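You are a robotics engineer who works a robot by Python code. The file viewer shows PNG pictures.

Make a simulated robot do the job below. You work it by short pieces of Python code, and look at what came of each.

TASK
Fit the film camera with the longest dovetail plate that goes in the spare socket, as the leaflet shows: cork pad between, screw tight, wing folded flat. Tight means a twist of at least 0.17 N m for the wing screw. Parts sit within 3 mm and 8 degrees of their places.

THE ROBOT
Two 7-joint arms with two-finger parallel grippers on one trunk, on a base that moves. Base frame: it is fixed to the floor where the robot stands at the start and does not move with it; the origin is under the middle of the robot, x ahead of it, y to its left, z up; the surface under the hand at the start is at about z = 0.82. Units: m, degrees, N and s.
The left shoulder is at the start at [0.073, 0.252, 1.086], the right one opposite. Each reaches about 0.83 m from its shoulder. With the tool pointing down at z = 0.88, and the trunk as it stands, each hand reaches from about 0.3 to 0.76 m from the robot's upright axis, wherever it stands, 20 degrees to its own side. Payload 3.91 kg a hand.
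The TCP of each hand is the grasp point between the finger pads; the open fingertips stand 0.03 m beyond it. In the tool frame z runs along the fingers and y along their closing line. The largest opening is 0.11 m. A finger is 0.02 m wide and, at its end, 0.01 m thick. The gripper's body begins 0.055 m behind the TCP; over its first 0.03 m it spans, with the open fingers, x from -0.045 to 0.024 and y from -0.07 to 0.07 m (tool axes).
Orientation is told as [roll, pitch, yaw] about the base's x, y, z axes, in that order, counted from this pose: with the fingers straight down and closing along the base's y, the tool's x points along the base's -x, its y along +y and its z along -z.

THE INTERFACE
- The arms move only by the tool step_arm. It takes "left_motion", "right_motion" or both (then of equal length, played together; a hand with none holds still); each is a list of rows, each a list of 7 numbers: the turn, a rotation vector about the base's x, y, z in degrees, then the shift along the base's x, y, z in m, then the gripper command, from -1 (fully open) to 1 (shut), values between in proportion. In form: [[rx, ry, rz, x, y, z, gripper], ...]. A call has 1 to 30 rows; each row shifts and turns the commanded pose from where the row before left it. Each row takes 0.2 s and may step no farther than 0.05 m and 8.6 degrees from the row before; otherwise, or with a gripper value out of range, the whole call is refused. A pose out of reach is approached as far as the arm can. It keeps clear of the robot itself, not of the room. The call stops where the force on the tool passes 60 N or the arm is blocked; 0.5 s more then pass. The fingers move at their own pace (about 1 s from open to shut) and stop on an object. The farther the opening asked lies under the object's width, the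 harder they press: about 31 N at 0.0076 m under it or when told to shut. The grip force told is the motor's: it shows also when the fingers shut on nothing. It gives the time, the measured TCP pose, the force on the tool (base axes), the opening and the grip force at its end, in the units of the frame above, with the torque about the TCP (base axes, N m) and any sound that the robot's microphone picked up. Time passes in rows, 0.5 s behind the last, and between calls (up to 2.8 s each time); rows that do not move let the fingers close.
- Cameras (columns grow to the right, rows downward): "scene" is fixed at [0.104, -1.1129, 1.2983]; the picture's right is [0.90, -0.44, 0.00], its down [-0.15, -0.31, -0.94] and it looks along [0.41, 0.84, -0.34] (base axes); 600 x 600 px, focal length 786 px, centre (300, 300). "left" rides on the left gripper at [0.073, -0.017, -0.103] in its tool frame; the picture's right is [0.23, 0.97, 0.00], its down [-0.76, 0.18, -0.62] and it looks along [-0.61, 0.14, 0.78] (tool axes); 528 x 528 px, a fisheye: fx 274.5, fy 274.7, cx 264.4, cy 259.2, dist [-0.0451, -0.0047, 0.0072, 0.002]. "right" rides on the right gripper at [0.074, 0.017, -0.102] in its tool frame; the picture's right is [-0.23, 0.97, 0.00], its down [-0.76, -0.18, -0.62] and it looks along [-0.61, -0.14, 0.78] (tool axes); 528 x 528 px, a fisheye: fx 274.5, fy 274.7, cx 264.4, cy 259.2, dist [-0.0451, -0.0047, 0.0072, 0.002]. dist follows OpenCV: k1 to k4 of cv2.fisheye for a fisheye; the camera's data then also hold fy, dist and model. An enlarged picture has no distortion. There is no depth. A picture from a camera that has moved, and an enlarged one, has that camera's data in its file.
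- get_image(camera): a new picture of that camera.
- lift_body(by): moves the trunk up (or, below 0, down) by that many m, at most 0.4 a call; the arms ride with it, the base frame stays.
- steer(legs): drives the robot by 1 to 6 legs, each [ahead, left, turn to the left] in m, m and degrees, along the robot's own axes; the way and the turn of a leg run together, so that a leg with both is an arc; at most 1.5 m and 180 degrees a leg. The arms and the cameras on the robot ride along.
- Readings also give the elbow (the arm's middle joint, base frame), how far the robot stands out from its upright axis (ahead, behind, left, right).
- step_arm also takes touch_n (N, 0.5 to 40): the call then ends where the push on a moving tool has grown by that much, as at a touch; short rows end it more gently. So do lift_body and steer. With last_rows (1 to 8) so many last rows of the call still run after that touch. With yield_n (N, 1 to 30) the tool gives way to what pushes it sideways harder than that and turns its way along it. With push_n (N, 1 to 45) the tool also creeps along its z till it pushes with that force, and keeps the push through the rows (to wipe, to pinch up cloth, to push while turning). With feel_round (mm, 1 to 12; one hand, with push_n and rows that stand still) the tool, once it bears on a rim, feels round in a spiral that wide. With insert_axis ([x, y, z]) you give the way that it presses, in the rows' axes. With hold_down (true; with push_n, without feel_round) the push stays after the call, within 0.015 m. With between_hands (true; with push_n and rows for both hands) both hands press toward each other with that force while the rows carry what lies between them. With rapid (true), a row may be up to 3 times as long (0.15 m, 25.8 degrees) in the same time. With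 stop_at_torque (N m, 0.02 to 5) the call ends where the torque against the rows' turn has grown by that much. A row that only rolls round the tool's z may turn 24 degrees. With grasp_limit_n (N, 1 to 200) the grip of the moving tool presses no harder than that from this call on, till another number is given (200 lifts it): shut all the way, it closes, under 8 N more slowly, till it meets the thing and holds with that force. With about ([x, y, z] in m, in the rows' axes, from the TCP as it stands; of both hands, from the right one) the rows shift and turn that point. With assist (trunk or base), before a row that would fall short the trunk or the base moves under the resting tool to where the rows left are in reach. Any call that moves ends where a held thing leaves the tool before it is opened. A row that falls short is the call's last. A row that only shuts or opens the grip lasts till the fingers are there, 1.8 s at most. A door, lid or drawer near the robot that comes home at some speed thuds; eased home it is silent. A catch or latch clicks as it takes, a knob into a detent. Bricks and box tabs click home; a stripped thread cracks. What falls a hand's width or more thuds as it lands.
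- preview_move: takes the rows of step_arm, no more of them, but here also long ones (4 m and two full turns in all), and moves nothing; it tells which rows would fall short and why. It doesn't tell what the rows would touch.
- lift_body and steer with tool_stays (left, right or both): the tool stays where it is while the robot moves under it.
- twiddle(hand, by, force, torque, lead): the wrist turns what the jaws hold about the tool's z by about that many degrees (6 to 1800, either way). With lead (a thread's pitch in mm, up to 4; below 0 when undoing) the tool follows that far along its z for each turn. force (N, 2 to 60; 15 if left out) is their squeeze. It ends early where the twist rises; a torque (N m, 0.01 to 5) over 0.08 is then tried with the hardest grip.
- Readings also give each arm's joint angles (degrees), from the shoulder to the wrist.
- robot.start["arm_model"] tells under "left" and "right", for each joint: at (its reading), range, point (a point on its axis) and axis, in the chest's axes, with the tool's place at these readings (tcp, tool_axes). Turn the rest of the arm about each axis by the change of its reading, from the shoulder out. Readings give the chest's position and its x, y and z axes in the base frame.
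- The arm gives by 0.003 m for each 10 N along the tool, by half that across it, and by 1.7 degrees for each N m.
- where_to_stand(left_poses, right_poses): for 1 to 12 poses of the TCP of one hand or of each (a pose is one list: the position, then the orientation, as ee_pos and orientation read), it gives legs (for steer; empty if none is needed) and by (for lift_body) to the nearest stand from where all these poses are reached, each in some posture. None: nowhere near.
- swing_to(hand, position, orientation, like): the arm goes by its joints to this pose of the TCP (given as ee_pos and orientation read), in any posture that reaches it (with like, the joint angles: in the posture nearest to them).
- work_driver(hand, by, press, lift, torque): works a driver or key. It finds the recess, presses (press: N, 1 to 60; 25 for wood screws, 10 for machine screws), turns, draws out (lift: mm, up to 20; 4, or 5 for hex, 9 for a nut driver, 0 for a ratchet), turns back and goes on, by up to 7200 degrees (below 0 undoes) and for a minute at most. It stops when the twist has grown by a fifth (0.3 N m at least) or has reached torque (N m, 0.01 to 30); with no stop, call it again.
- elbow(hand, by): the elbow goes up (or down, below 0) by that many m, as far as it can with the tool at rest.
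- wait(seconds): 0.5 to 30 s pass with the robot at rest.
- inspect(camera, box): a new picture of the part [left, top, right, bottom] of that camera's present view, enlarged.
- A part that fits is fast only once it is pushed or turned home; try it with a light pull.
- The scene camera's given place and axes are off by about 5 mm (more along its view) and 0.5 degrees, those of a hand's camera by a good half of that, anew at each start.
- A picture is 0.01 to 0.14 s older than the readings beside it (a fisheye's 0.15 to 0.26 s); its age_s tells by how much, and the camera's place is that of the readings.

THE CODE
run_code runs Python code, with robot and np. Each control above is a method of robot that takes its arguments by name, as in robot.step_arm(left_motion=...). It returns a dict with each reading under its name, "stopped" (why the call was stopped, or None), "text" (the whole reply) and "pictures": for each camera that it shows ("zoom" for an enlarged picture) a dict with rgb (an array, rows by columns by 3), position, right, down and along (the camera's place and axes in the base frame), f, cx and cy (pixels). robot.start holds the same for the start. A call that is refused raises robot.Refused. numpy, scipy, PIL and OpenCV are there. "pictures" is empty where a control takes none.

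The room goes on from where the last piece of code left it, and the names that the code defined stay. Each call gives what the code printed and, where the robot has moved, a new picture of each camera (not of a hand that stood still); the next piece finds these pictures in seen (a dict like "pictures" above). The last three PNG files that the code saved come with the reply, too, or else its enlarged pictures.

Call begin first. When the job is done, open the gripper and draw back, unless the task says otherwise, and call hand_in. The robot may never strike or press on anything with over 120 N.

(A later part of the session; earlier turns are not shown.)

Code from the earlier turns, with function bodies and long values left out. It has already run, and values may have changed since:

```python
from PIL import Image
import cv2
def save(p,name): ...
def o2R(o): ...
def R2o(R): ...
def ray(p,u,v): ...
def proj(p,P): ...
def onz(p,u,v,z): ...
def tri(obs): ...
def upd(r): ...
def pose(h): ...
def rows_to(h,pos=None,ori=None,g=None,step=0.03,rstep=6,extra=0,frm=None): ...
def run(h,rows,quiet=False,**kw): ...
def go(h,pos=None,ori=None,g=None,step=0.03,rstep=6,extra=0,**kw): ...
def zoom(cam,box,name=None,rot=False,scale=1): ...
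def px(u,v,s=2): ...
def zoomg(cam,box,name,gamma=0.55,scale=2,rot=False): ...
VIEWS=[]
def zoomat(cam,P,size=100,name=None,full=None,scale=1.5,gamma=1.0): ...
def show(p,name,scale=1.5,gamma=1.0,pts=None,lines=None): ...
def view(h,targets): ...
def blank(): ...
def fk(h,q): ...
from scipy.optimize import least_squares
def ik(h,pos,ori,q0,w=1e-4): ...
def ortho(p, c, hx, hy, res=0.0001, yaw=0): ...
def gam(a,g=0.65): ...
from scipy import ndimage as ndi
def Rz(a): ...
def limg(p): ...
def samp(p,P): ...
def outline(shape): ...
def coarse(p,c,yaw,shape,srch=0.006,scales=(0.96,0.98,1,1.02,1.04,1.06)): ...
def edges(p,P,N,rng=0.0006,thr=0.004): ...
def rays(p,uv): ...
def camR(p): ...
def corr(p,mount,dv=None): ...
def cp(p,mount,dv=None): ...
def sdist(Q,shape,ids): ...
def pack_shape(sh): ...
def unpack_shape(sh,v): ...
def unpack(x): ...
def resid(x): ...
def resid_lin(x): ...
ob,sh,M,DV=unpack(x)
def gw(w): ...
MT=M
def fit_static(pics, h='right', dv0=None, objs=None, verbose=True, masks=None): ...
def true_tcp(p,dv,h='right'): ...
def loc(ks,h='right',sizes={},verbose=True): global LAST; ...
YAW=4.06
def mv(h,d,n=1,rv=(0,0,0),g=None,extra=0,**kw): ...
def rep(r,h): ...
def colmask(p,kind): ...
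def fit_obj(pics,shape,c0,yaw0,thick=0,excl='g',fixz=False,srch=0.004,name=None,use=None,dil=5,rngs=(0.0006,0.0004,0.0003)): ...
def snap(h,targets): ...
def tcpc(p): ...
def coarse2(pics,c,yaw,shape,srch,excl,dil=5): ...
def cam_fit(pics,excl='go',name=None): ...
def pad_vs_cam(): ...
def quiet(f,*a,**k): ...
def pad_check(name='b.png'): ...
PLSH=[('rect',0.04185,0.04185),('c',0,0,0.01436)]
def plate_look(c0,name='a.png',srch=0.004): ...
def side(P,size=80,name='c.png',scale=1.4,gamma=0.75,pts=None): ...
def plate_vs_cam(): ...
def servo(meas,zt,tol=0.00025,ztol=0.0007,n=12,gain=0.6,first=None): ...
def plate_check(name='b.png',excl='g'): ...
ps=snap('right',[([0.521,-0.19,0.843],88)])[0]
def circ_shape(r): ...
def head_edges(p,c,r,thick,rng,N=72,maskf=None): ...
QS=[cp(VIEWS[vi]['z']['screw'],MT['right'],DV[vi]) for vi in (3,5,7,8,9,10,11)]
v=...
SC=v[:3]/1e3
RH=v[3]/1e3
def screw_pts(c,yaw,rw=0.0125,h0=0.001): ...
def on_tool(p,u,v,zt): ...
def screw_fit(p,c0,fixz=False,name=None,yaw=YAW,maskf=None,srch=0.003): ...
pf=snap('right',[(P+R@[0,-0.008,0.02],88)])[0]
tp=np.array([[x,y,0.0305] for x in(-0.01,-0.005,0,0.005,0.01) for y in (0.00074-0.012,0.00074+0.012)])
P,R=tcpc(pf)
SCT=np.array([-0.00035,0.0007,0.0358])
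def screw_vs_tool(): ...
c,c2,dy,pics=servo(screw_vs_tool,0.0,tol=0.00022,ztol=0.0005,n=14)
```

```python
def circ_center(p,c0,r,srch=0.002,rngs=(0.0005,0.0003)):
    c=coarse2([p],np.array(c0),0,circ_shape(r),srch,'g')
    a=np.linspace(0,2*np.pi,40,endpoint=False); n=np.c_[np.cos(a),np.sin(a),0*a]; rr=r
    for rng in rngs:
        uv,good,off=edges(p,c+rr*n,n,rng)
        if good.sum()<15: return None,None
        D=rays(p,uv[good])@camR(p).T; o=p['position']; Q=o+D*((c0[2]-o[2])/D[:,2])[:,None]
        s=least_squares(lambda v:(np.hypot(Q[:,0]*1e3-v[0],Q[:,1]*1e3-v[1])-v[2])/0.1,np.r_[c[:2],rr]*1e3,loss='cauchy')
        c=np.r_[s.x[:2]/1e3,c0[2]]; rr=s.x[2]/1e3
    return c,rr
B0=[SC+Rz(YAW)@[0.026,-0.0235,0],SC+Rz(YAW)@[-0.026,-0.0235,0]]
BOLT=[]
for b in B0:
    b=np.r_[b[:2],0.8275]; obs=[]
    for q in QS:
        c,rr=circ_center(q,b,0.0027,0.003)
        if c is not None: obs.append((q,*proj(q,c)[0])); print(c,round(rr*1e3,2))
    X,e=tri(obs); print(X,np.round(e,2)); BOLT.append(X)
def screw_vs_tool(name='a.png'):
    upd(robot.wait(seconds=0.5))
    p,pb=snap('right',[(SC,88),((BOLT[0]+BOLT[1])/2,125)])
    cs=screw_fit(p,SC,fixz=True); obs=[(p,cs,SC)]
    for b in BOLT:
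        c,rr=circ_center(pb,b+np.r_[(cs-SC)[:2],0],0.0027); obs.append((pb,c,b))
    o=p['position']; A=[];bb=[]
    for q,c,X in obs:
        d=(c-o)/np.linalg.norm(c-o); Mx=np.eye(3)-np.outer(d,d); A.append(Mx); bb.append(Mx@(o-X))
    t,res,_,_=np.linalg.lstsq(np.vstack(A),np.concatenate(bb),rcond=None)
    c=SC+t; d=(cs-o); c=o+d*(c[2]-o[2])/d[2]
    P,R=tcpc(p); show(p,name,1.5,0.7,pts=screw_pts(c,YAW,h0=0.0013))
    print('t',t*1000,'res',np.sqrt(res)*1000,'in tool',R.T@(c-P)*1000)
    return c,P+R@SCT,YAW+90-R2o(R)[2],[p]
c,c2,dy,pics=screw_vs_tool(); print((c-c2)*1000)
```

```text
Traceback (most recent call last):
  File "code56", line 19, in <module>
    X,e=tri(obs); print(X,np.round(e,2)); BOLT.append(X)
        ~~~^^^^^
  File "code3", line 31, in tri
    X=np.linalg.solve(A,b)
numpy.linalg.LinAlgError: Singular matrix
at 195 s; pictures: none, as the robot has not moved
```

```python
fr=cp(seen['right'],MT['right'])
B0=[onz(fr,205,161,0.8275),onz(fr,296,141,0.8275)]; print(B0)
BOLT=[]
for b in B0:
    obs=[]
    for q in QS:
        c,rr=circ_center(q,b,0.0027,0.003)
        if c is not None: obs.append((q,*proj(q,c)[0])); print(c,round(rr*1e3,2))
    X,e=tri(obs); print(X,np.round(e,2)); BOLT.append(X)
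def screw_vs_tool(name='a.png'):
    upd(robot.wait(seconds=0.5))
    p,pb=snap('right',[(SC,88),((BOLT[0]+BOLT[1])/2,125)])
    cs=screw_fit(p,SC,fixz=True); obs=[(p,cs,SC)]
    for b in BOLT:
        c,rr=circ_center(pb,b+np.r_[(cs-SC)[:2],0],0.0027); obs.append((pb,c,b))
    o=p['position']; A=[];bb=[]
    for q,c,X in obs:
        d=(c-o)/np.linalg.norm(c-o); Mx=np.eye(3)-np.outer(d,d); A.append(Mx); bb.append(Mx@(o-X))
    t,res,_,_=np.linalg.lstsq(np.vstack(A),np.concatenate(bb),rcond=None)
    c=SC+t; d=(cs-o); c=o+d*(c[2]-o[2])/d[2]
    P,R=tcpc(p); show(p,name,1.5,0.7,pts=screw_pts(c,YAW,h0=0.0013))
    print('t',t*1000,'res',np.sqrt(res)*1000,'in tool',R.T@(c-P)*1000)
    return c,P+R@SCT,YAW+90-R2o(R)[2],[p]
c,c2,dy,pics=screw_vs_tool(); print((c-c2)*1000)
```

```text
[array([ 0.5528, -0.2227,  0.8275]), array([ 0.4975, -0.2262,  0.8275])]
[ 0.5522 -0.2222  0.8275] 2.72
[ 0.552  -0.222   0.8275] 2.71
[ 0.5522 -0.2219  0.8275] 2.71
[ 0.5515 -0.2219  0.8275] 2.75
[ 0.5518 -0.2224  0.8275] 2.76
[ 0.5523 -0.2223  0.8275] 2.73
[ 0.5519 -0.2224  0.8275] 2.73
[ 0.5512 -0.2216  0.829 ] [0.1  0.08 0.06 0.04 0.03 0.07 0.05]
[ 0.4963 -0.2262  0.8275] 2.73
[ 0.4963 -0.2254  0.8275] 2.8
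[ 0.4964 -0.2259  0.8275] 2.71
[ 0.496  -0.2253  0.8275] 2.74
[ 0.496  -0.2265  0.8275] 2.74
[ 0.4961 -0.2265  0.8275] 2.74
[ 0.4957 -0.2253  0.8292] [0.16 0.28 0.22 0.46 0.18 0.18]
  screw [0.52286, -0.19202, 0.84493] 51 0.068
t [ 1.6825 -1.2864  0.1247] res [0.4194] in tool [-0.7471  0.2328 37.4687]
[ 0.4353  0.4289 -1.6695]
at 196 s; pictures: scene, a.png
```

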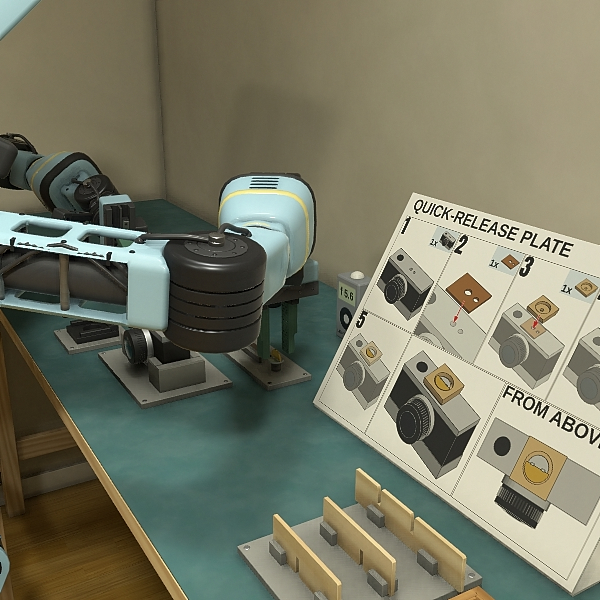

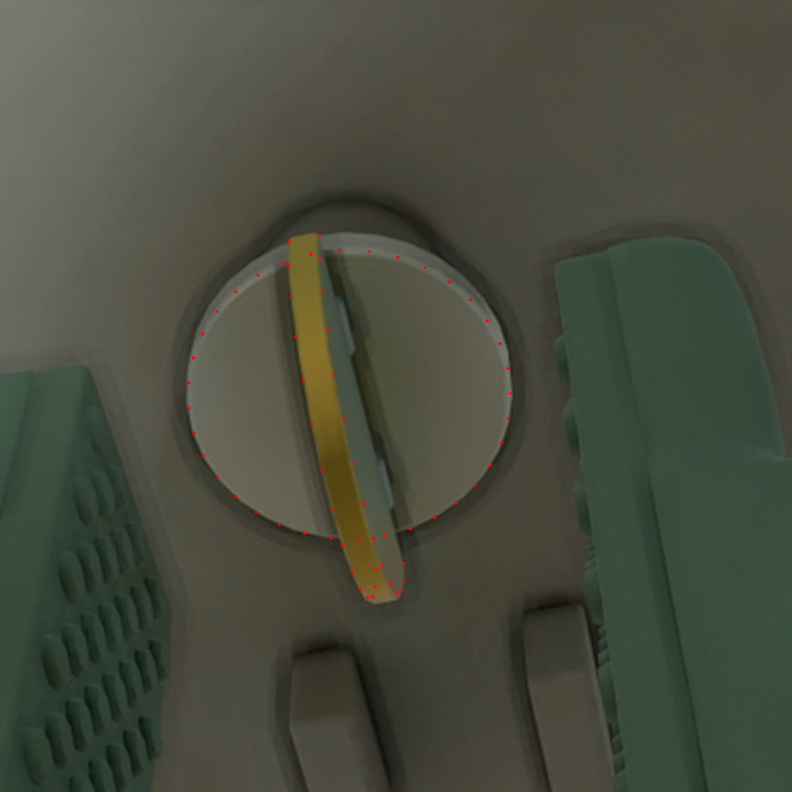

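```python
c,c2,dy,pics=servo(screw_vs_tool,0.0,tol=0.0003,ztol=0.0006,n=12,gain=0.5,first=(c,c2,dy,pics))
r=run('right',[[0]*6+[gw(0.008)]]*5)
upd(robot.wait(seconds=0.5)); p=snap('right',[(SC,88)])[0]; show(p,'b.png',1.6,0.6)
zoomat('scene',SC+[0,0,0.005],60,'c.png',scale=1.2,gamma=0.7);
```

```text
[ 0.7  -1.34 -0.71] -0.18 [-0.1, -0.1, 0.2]
[-0.19  0.46 -1.13] -0.12 [0.0, 0.1, 0.5]
[-0.22  0.36  0.13] -0.07 [0.4, 0.2, -0.6]
[-0.65 -0.48 -0.98] -0.18 [-0.3, -0.1, -0.6]
[-0.67 -0.52 -0.83] -0.17 [0.6, -0.2, 0.7]
[ 0.67 -0.08  0.44] -0.17 [-0.4, 0.2, -0.2]
[ 0.28 -0.92  0.31] -0.05 [-0.8, 0.1, 1.0]
[-0.17  0.49  0.86] -0.11 [0.0, 0.3, 1.4]
[-0.16  0.37  0.14] -0.15 [0.1, -0.2, 0.1]
[-0.15  0.38  0.17] -0.15 [-0.1, -0.4, -0.8]
[-0.62 -0.55  0.24] -0.17 [0.2, -0.2, -0.1]
[-0.62 -0.45  0.08] -0.17 [0.9, 0.3, -0.2]
t 216.9 stop None pos [0.522, -0.1912, 0.8813] ori [-0.1, 0.0, 94.3] F [0.5, 0.4, -0.1] T [0.01, 0.02, 0.0] open 0.0083 gf 0.1
at 217 s; pictures: scene, right, a.png, b.png, c.png
```

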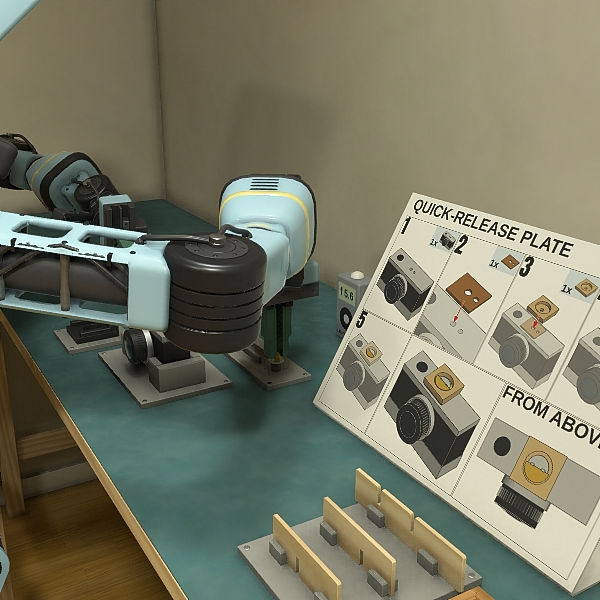

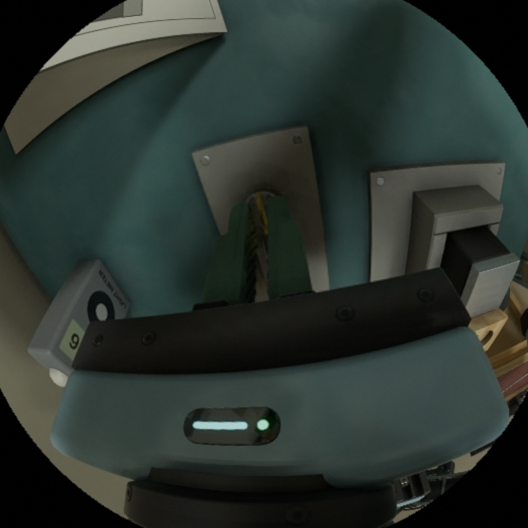

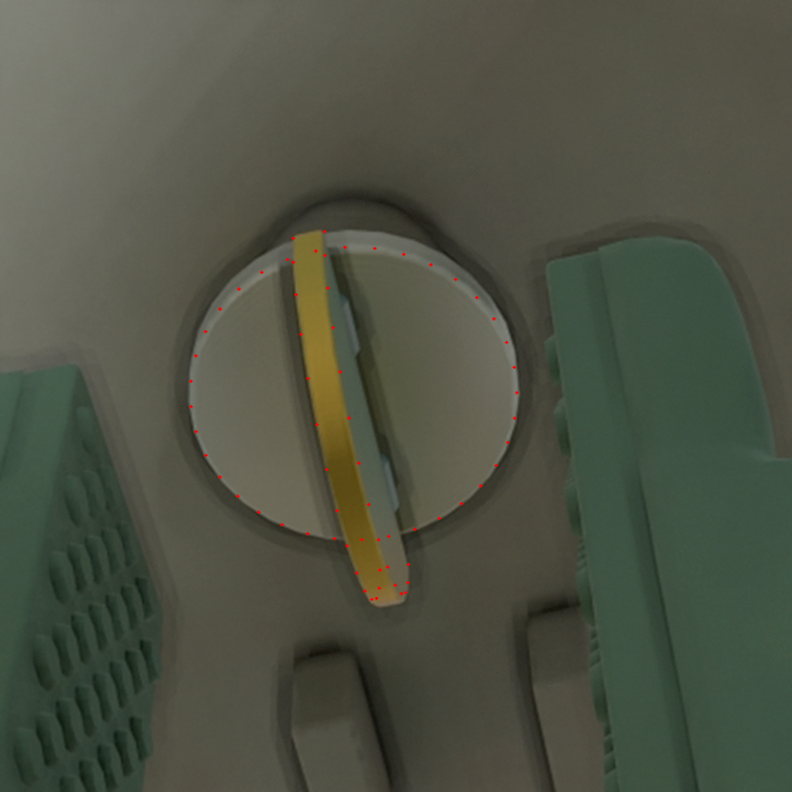

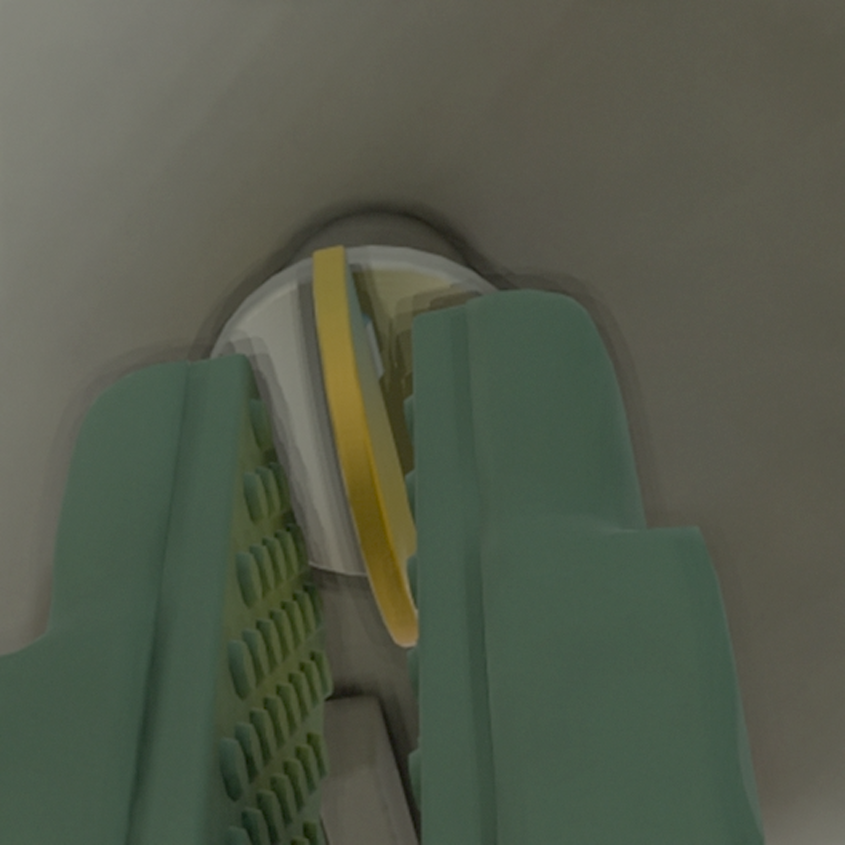

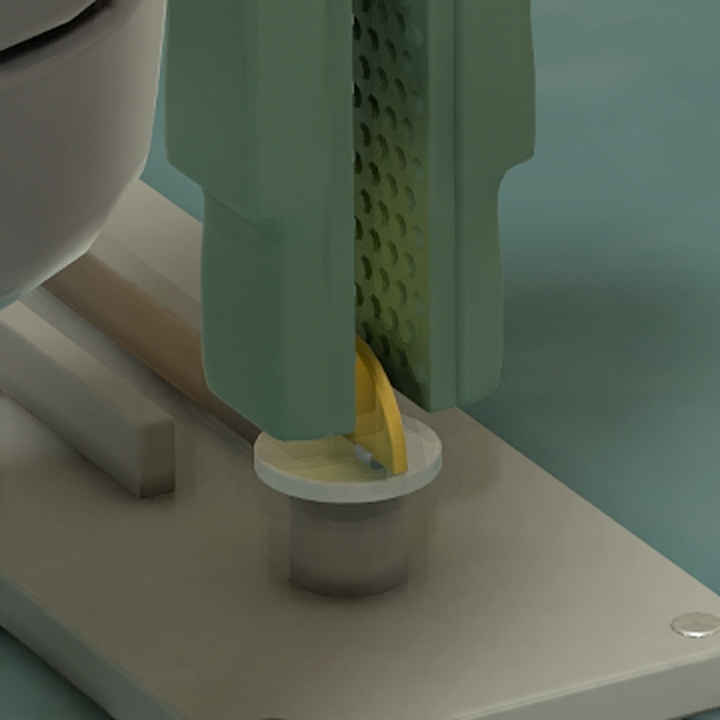

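```python
r=run('right',[[0]*6+[gw(0.028)]]*4)
c,c2,dy,pics=quiet(screw_vs_tool); print(((c-c2)*1000).round(2))
for i in range(16):
    d=c-c2
    if abs(d[0])<0.00022 and abs(d[1])<0.00045 and abs(d[2])<0.0006: break
    r=mv('right',d*0.45,2,extra=3,quiet=True)
    c,c2,dy,pics=quiet(screw_vs_tool); print(((c-c2)*1000).round(2))
```

```text
t 218.6 stop None pos [0.522, -0.1912, 0.8813] ori [-0.1, 0.0, 94.3] F [0.1, 0.5, 0.6] T [0.01, -0.02, -0.03] open 0.0281 gf 0.0
[-0.62 -0.49  0.15]
[ 0.7   0.03 -0.85]
[-0.58 -0.44  0.06]
[-0.1   0.47 -0.07]
[ 0.77  0.54 -0.28]
[ 0.16  0.88 -0.13]
[ 0.17  0.94 -0.12]
[-0.29 -0.04  0.13]
[-0.27  0.03  0.06]
[-0.28 -0.03  0.17]
[ 0.16 -1.31  0.39]
[-0.31 -0.03  0.42]
[-0.29  0.02  0.23]
[-0.3  -0.05 -0.69]
[ 0.63 -0.44  0.47]
[ 0.63 -0.47  0.41]
[ 1.08  0.39 -0.81]
at 245 s; pictures: scene, right, a.png
```

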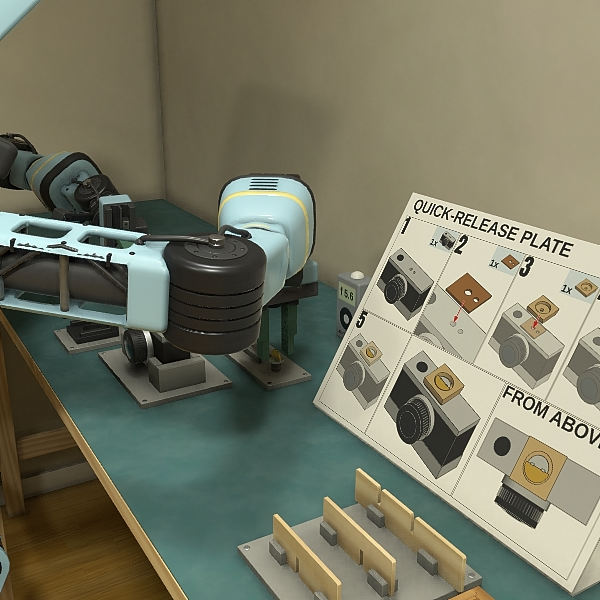

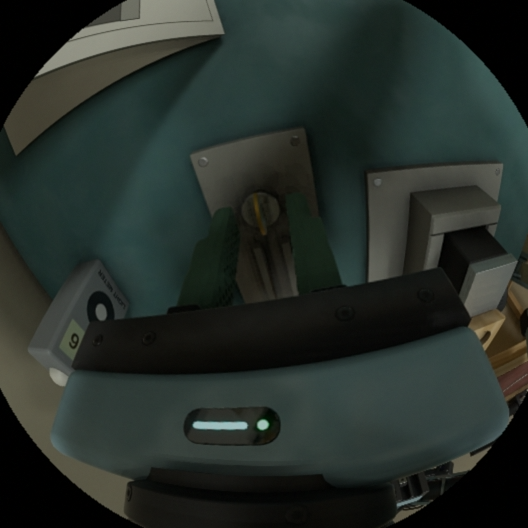

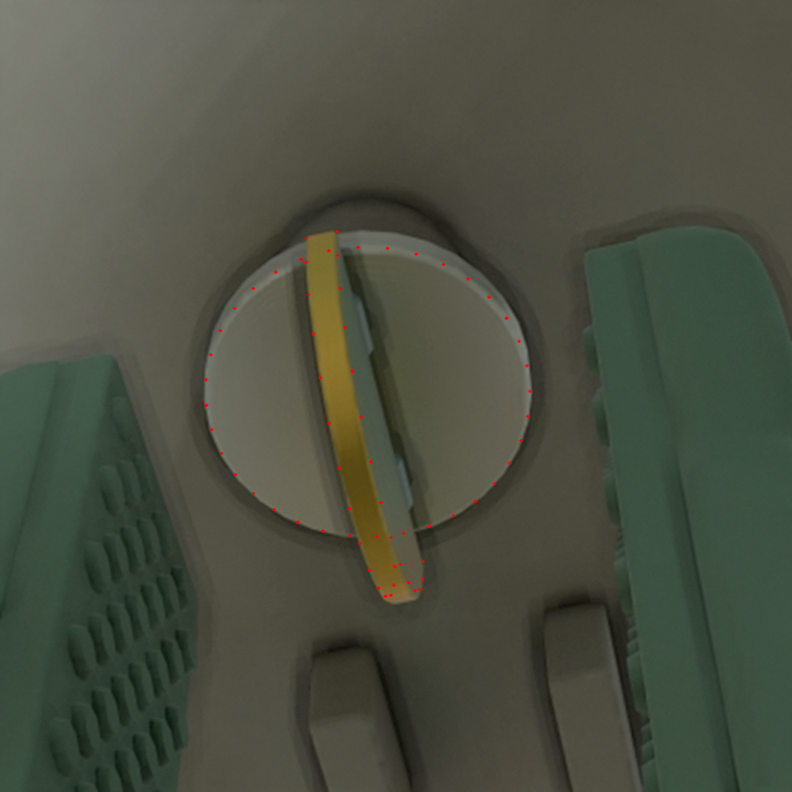

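```python
ok=False
for i in range(16):
    d=c-c2
    if abs(d[0])<0.00033 and abs(d[1])<0.0005 and abs(d[2])<0.0006: ok=True; break
    r=mv('right',d*0.45,2,extra=3,quiet=True)
    c,c2,dy,pics=quiet(screw_vs_tool); print(((c-c2)*1000).round(2))
if ok:
    r=run('right',[[0]*6+[gw(0.007)]]*4)
    r=mv('right',[0,0,0],1,g=1,extra=6,grasp_limit_n=20)
    upd(robot.wait(seconds=0.5)); p=snap('right',[(SC,88)])[0]; show(p,'b.png',1.6,0.6)
    zoomat('scene',SC+[0,0,0.005],60,'c.png',scale=1.2,gamma=0.7)
```

```text
[ 0.68 -0.46  0.09]
[ 0.66 -0.47  0.14]
[ 0.73 -0.37 -0.28]
[-0.16  0.19  0.8 ]
[-0.17  0.21  0.77]
[-0.76  1.04 -0.57]
[-0.77  0.95 -0.31]
[ 0.2   0.68 -0.56]
[-0.23 -0.3  -0.48]
t 261.1 stop None pos [0.5217, -0.1929, 0.8808] ori [-0.1, 0.0, 94.3] F [-0.6, -0.2, -0.5] T [-0.03, 0.0, 0.0] open 0.0079 gf 0.1
t 262.9 stop None pos [0.5217, -0.1929, 0.8809] ori [-0.1, 0.0, 94.2] F [0.5, -0.9, -0.3] T [-0.02, -0.02, 0.02] open 0.0009 gf 31.5
at 263 s; pictures: scene, right, a.png, b.png, c.png
```

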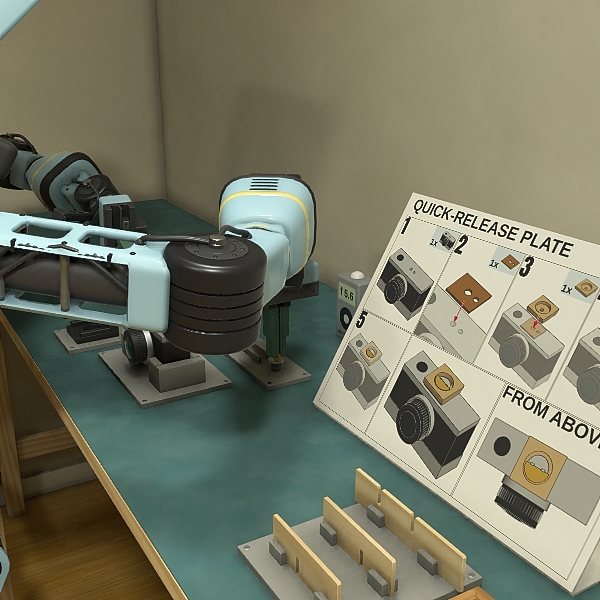

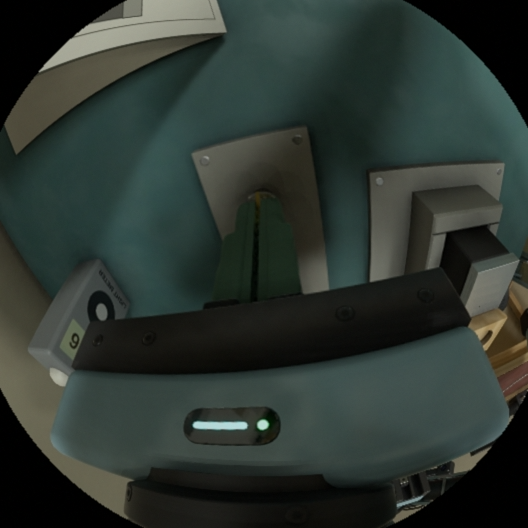

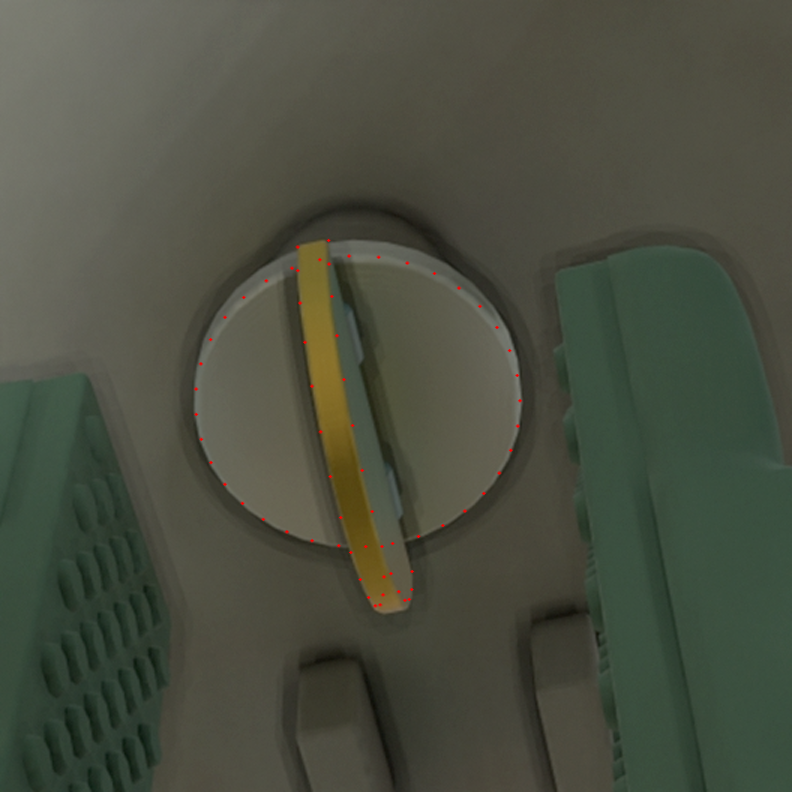

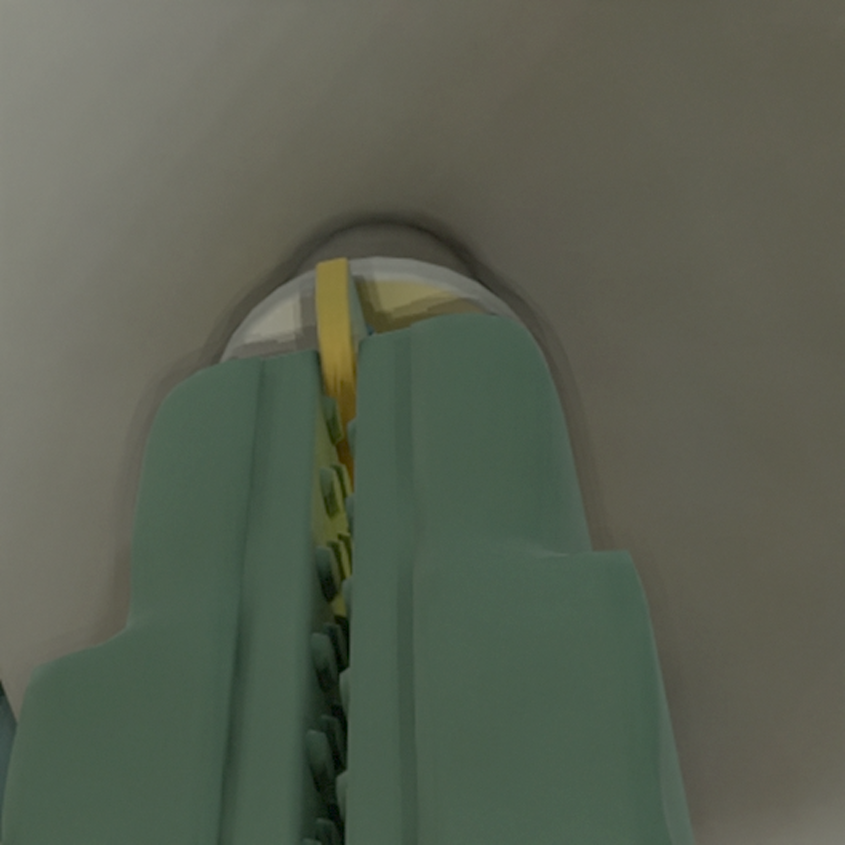

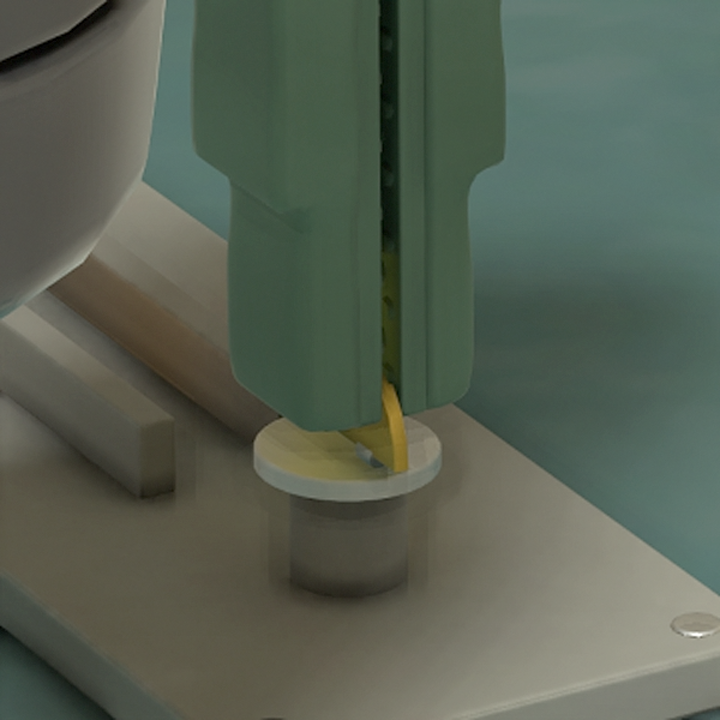

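```python
r=mv('right',[0,0,0.02],14,touch_n=6)
zoomat('scene',SC+[0,0,0.012],60,'a.png',scale=1.2,gamma=0.7)
if not r['stopped']:
    r=mv('right',[0,0,0.085],6)
    r=go('right',[ob['cam'][0],ob['cam'][1],0.982],[0,0,90+YAW],step=0.015,extra=2)
    P,R=pose('right'); q=side(P+[0,0,-0.045],70,'b.png',1.8)
    zoomat('scene',P+[0,0,-0.045],60,'c.png',scale=1.2,gamma=0.7)
```

```text
t 266.6 stop None pos [0.5215, -0.1925, 0.8988] ori [-0.1, 0.0, 94.2] F [-0.5, 0.0, -1.0] T [-0.02, -0.03, 0.0] open 0.0009 gf 30.4
t 268.2 stop None pos [0.5205, -0.1919, 0.9853] ori [-0.1, 0.0, 94.3] F [0.8, 0.3, -0.2] T [-0.03, 0.01, -0.03] open 0.0009 gf 30.8
t 270.9 stop None pos [0.3834, -0.1122, 0.9829] ori [0.1, -0.2, 94.3] F [0.2, 0.3, -1.0] T [0.02, 0.0, -0.02] open 0.0009 gf 30.7
at 271 s; pictures: scene, right, a.png, b.png, c.png
```

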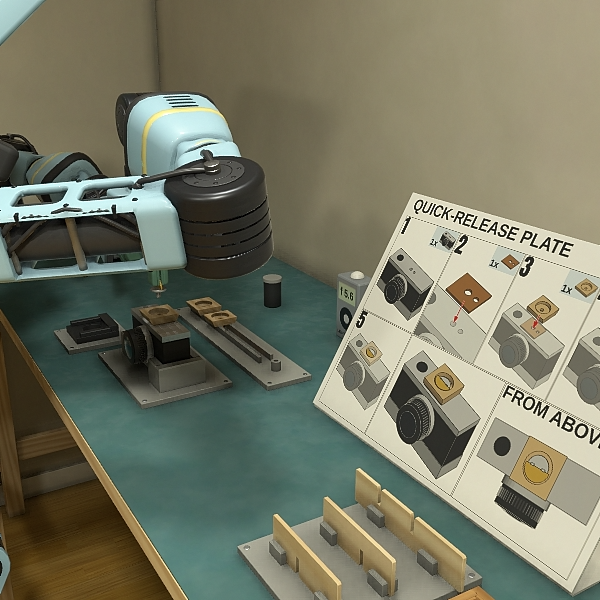

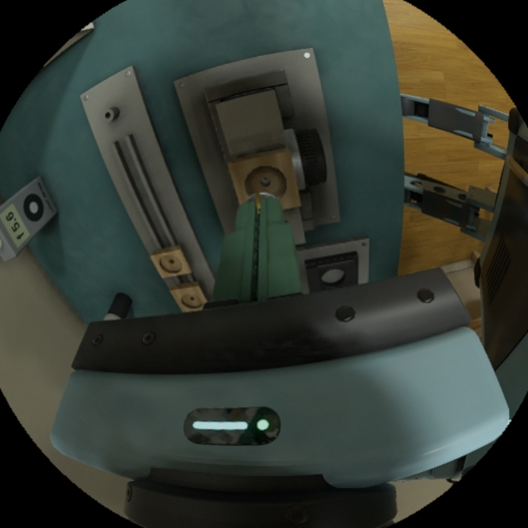

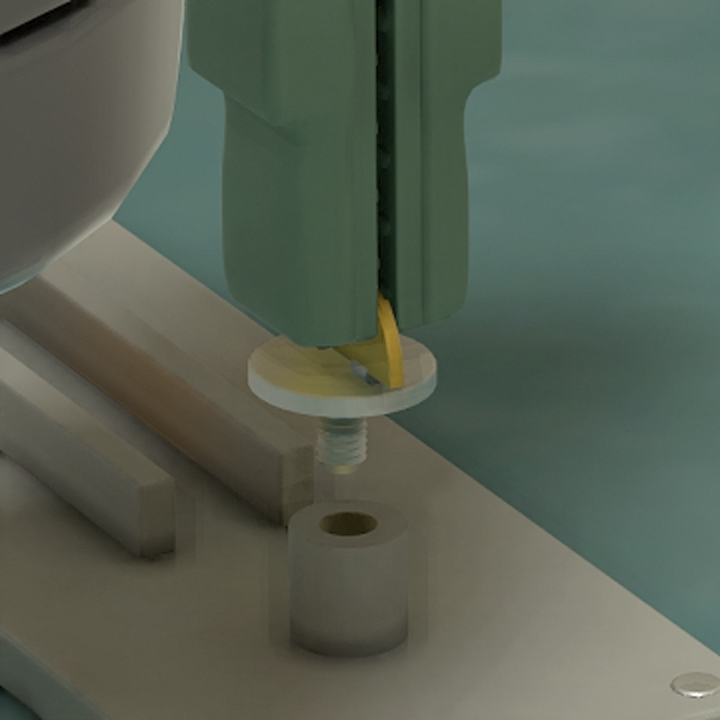

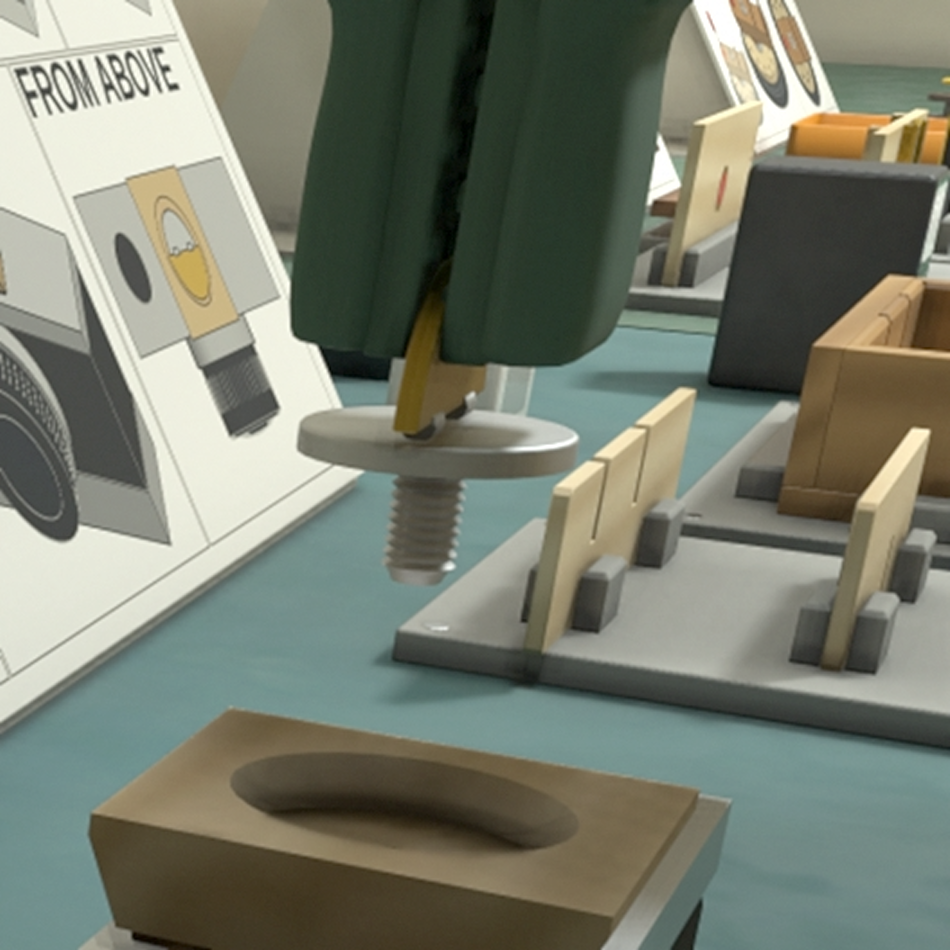

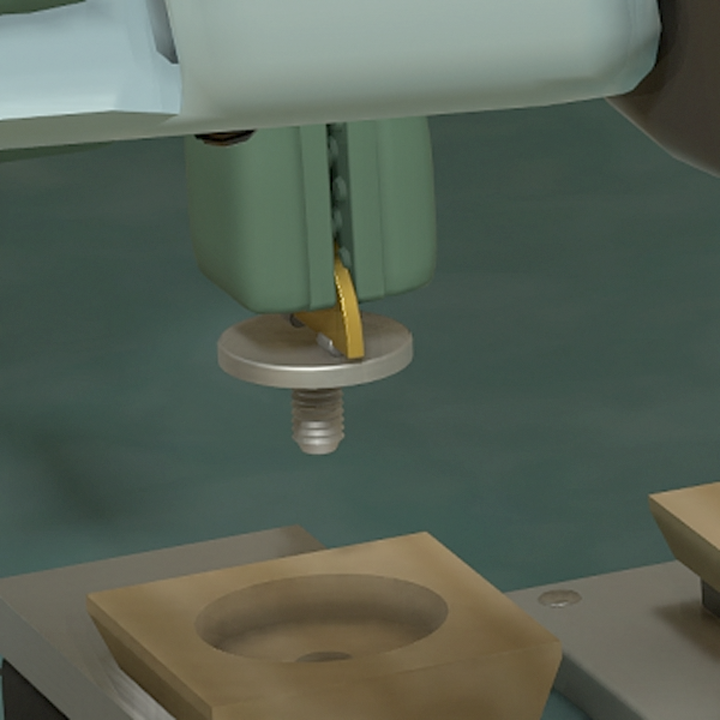

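```python
def unrot(u,v,scale,N=528):  # pixel in rotated, scaled side picture -> raw pixel
    W=int(round(N*scale)); uu,vv=v,W-1-u
    return px(uu,vv,scale)
sp=zoomat('scene',P+[0,0,-0.045],40)
def model_screw(c,L=0.010,t=0.0025,R=np.eye(3)):
    a=np.linspace(0,2*np.pi,40,endpoint=False); n=np.c_[np.cos(a),np.sin(a),0*a]
    return np.r_[n*0.0109,n*0.0109-[0,0,t],n[::2]*0.0021-[0,0,t+L],n[::2]*0.003-[0,0,t+L-0.0015]]@R.T+c
# head centre in the left picture, at the depth the right hand gives
def at_depth(p,u,v,X):
    o,d=ray(p,u,v); return o+d*((X-o)@d)
X=P+[0,0,-0.0363]
ql=cp(zoomat('left',P+[0,0,-0.042],44),MT['left'])
cl=at_depth(q,*unrot(438,428,1.8),X); print('left says head at',cl)
show(ql,'a.png',1.8,0.75,pts=model_screw(cl)); Image.open('a.png').rotate(-90).save('a.png')
sp0=zoomat('scene',P+[0,0,-0.045],60); cs=at_depth(sp0,*px(315.5,341,1.2),X)
show(sp,'b.png',1.5,0.75,pts=model_screw(cs))
```

```text
left says head at [ 0.385  -0.1114  0.9444]
at 271 s; pictures: a.png, b.png
```

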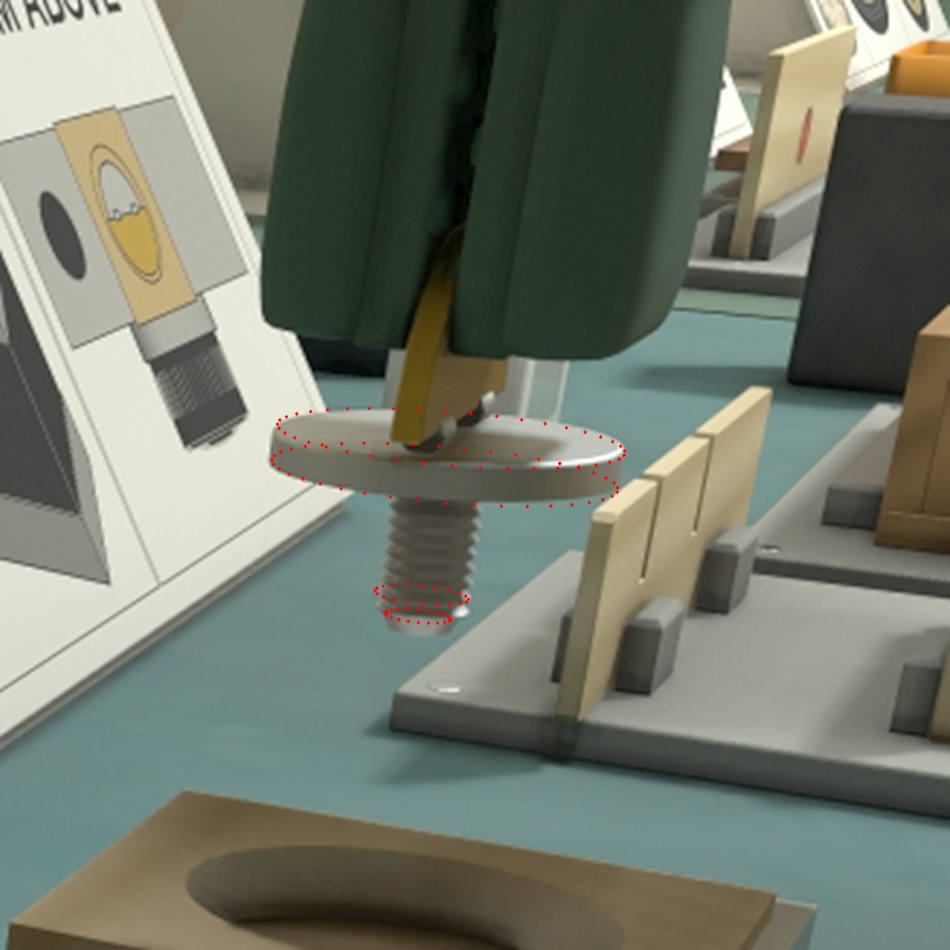

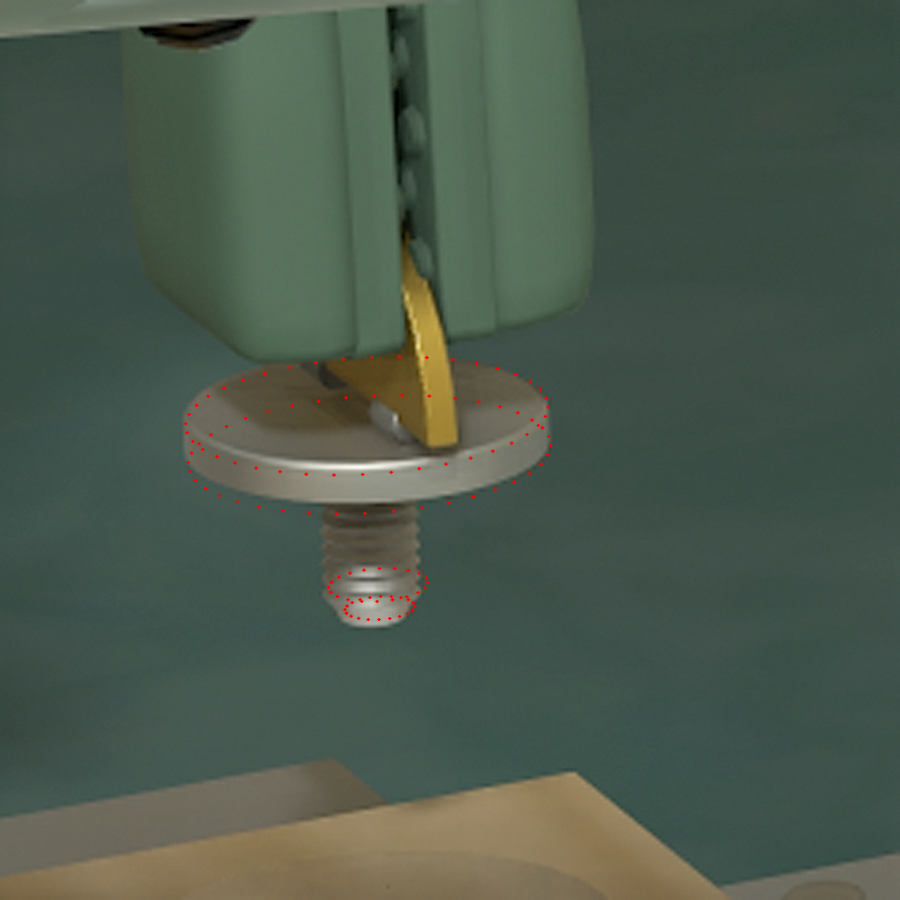

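```python
TIPT=np.array([-0.0001,0.0010,0.0497])
def tip_vs_hole(name='a.png'):
    upd(robot.wait(seconds=0.5)); cc=ob['cam'][:3]
    pics=snap('right',[(cc+[0,0,0.0117],110),(cc+Rz(YAW)@[0,-0.038,0],130)])
    P,R=tcpc(pics[0])
    def use(pts,ids): return ~((ids[:,0]==0)&(ids[:,1]==1))
    c2=coarse2(pics[:1],cc+[0,0,0.0117],YAW,PLSH,0.004,'g')
    c2,y2=fit_obj(pics[:1],PLSH,c2,YAW,dil=3,srch=0,excl='g',use=use)
    tip=P+R@TIPT; hole=c2-[0,0,0.0117]
    show(pics[0],name,1.5,0.7,pts=outline(PLSH)[0]@Rz(y2).T+c2)
    print('hole-tip',((hole-tip)*1000).round(2),'plate yaw',round(y2,2),R2o(R).round(2))
    return hole,tip,y2,pics
r=mv('right',[-0.002,0.001,-0.012],4,extra=2)
c,c2,dy,pics=tip_vs_hole()
side(ob['cam'][:3]+[0,0,0.018],60,'b.png',1.5);
```

```text
t 272.3 stop None pos [0.3787, -0.1081, 0.9694] ori [0.2, -0.2, 94.3] F [-0.2, 0.8, -0.4] T [0.0, -0.02, -0.04] open 0.0009 gf 30.6
  fit [0.38037, -0.11008, 0.91239] 4.21 n 75 inl 71 med 0.026
hole-tip [  1.45  -2.72 -19.49] plate yaw 4.21 [ 0.29 -0.22 94.27]
at 273 s; pictures: scene, right, a.png, b.png
```

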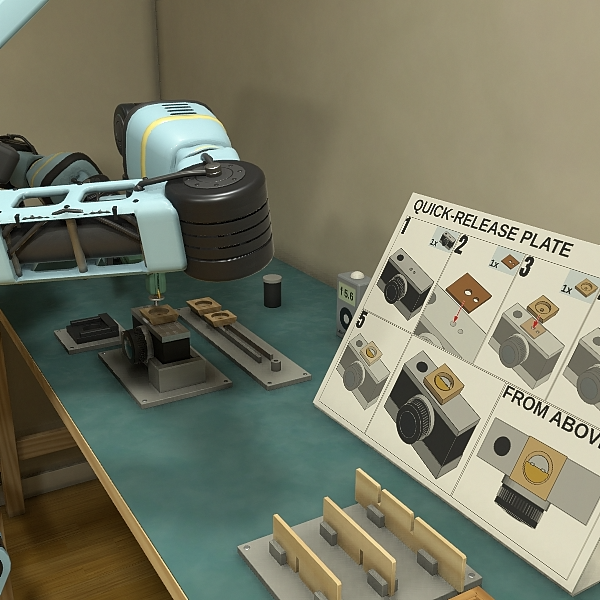

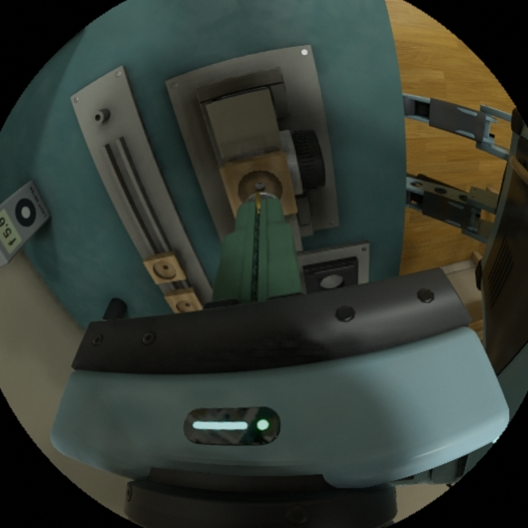

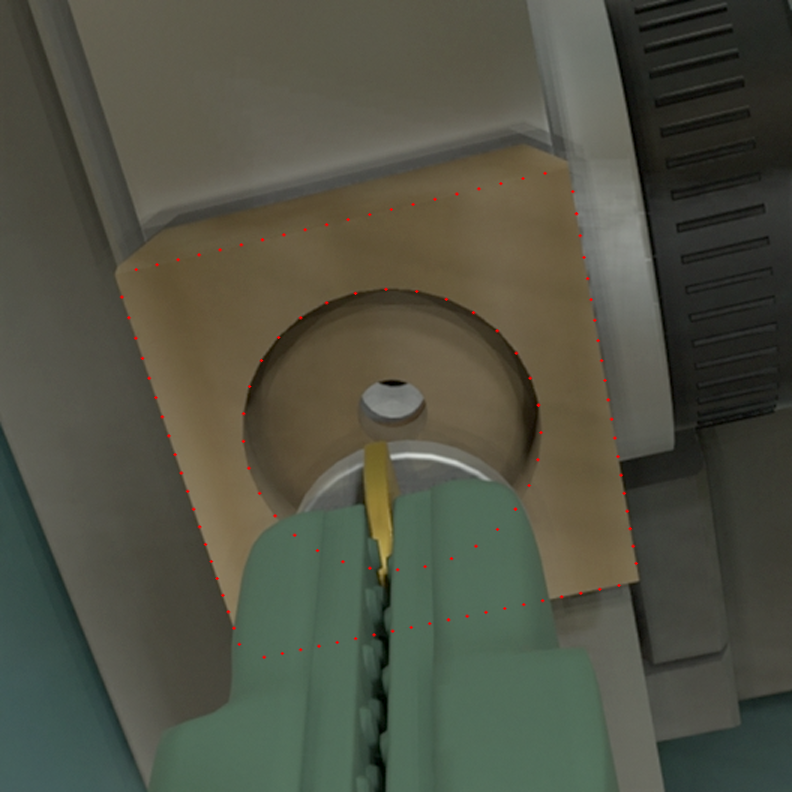

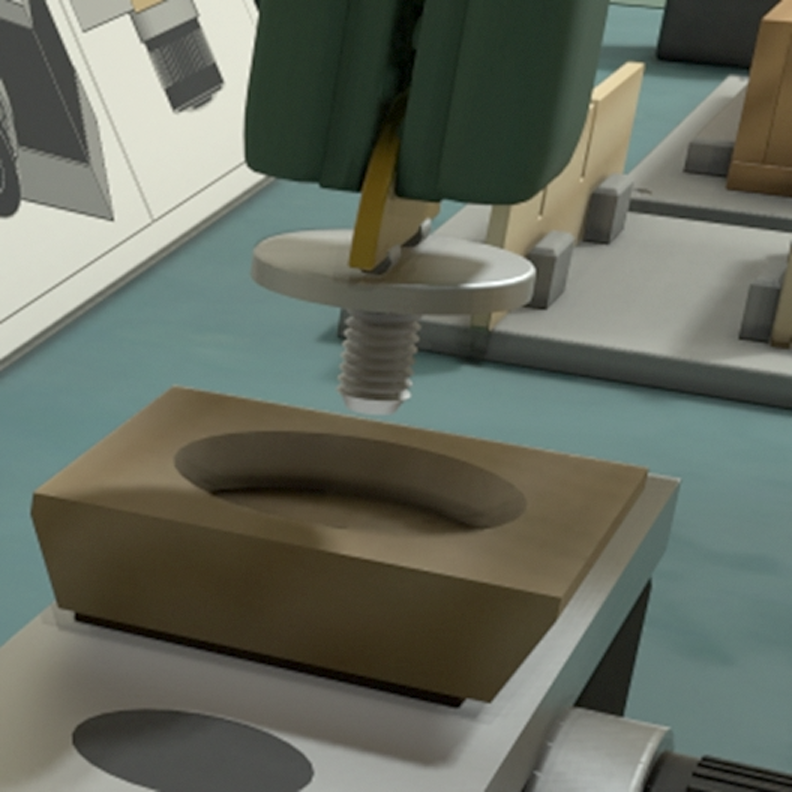

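```python
r=mv('right',[0.001,-0.002,-0.008],4,rv=(-0.15,0.15,-0.1),extra=2)
c,c2,dy,pics=servo(tip_vs_hole,0.0078,tol=0.00035,ztol=0.0008,n=12,gain=0.5)
side(ob['cam'][:3]+[0,0,0.016],60,'b.png',1.5)
zoomat('scene',ob['cam'][:3]+[0,0,0.015],50,'c.png',scale=1.2,gamma=0.7);
```

```text
t 274.0 stop None pos [0.3803, -0.1119, 0.9606] ori [0.3, -0.2, 93.6] F [0.6, -0.6, 0.0] T [0.05, 0.0, 0.01] open 0.0009 gf 30.7
[ 0.51 -0.1  -9.09] 4.02 [0.0, 0.6, -0.2]
[ 0.03  0.02 -8.53] 4.06 [0.3, 0.4, 0.3]
at 278 s; pictures: scene, right, a.png, b.png, c.png
```

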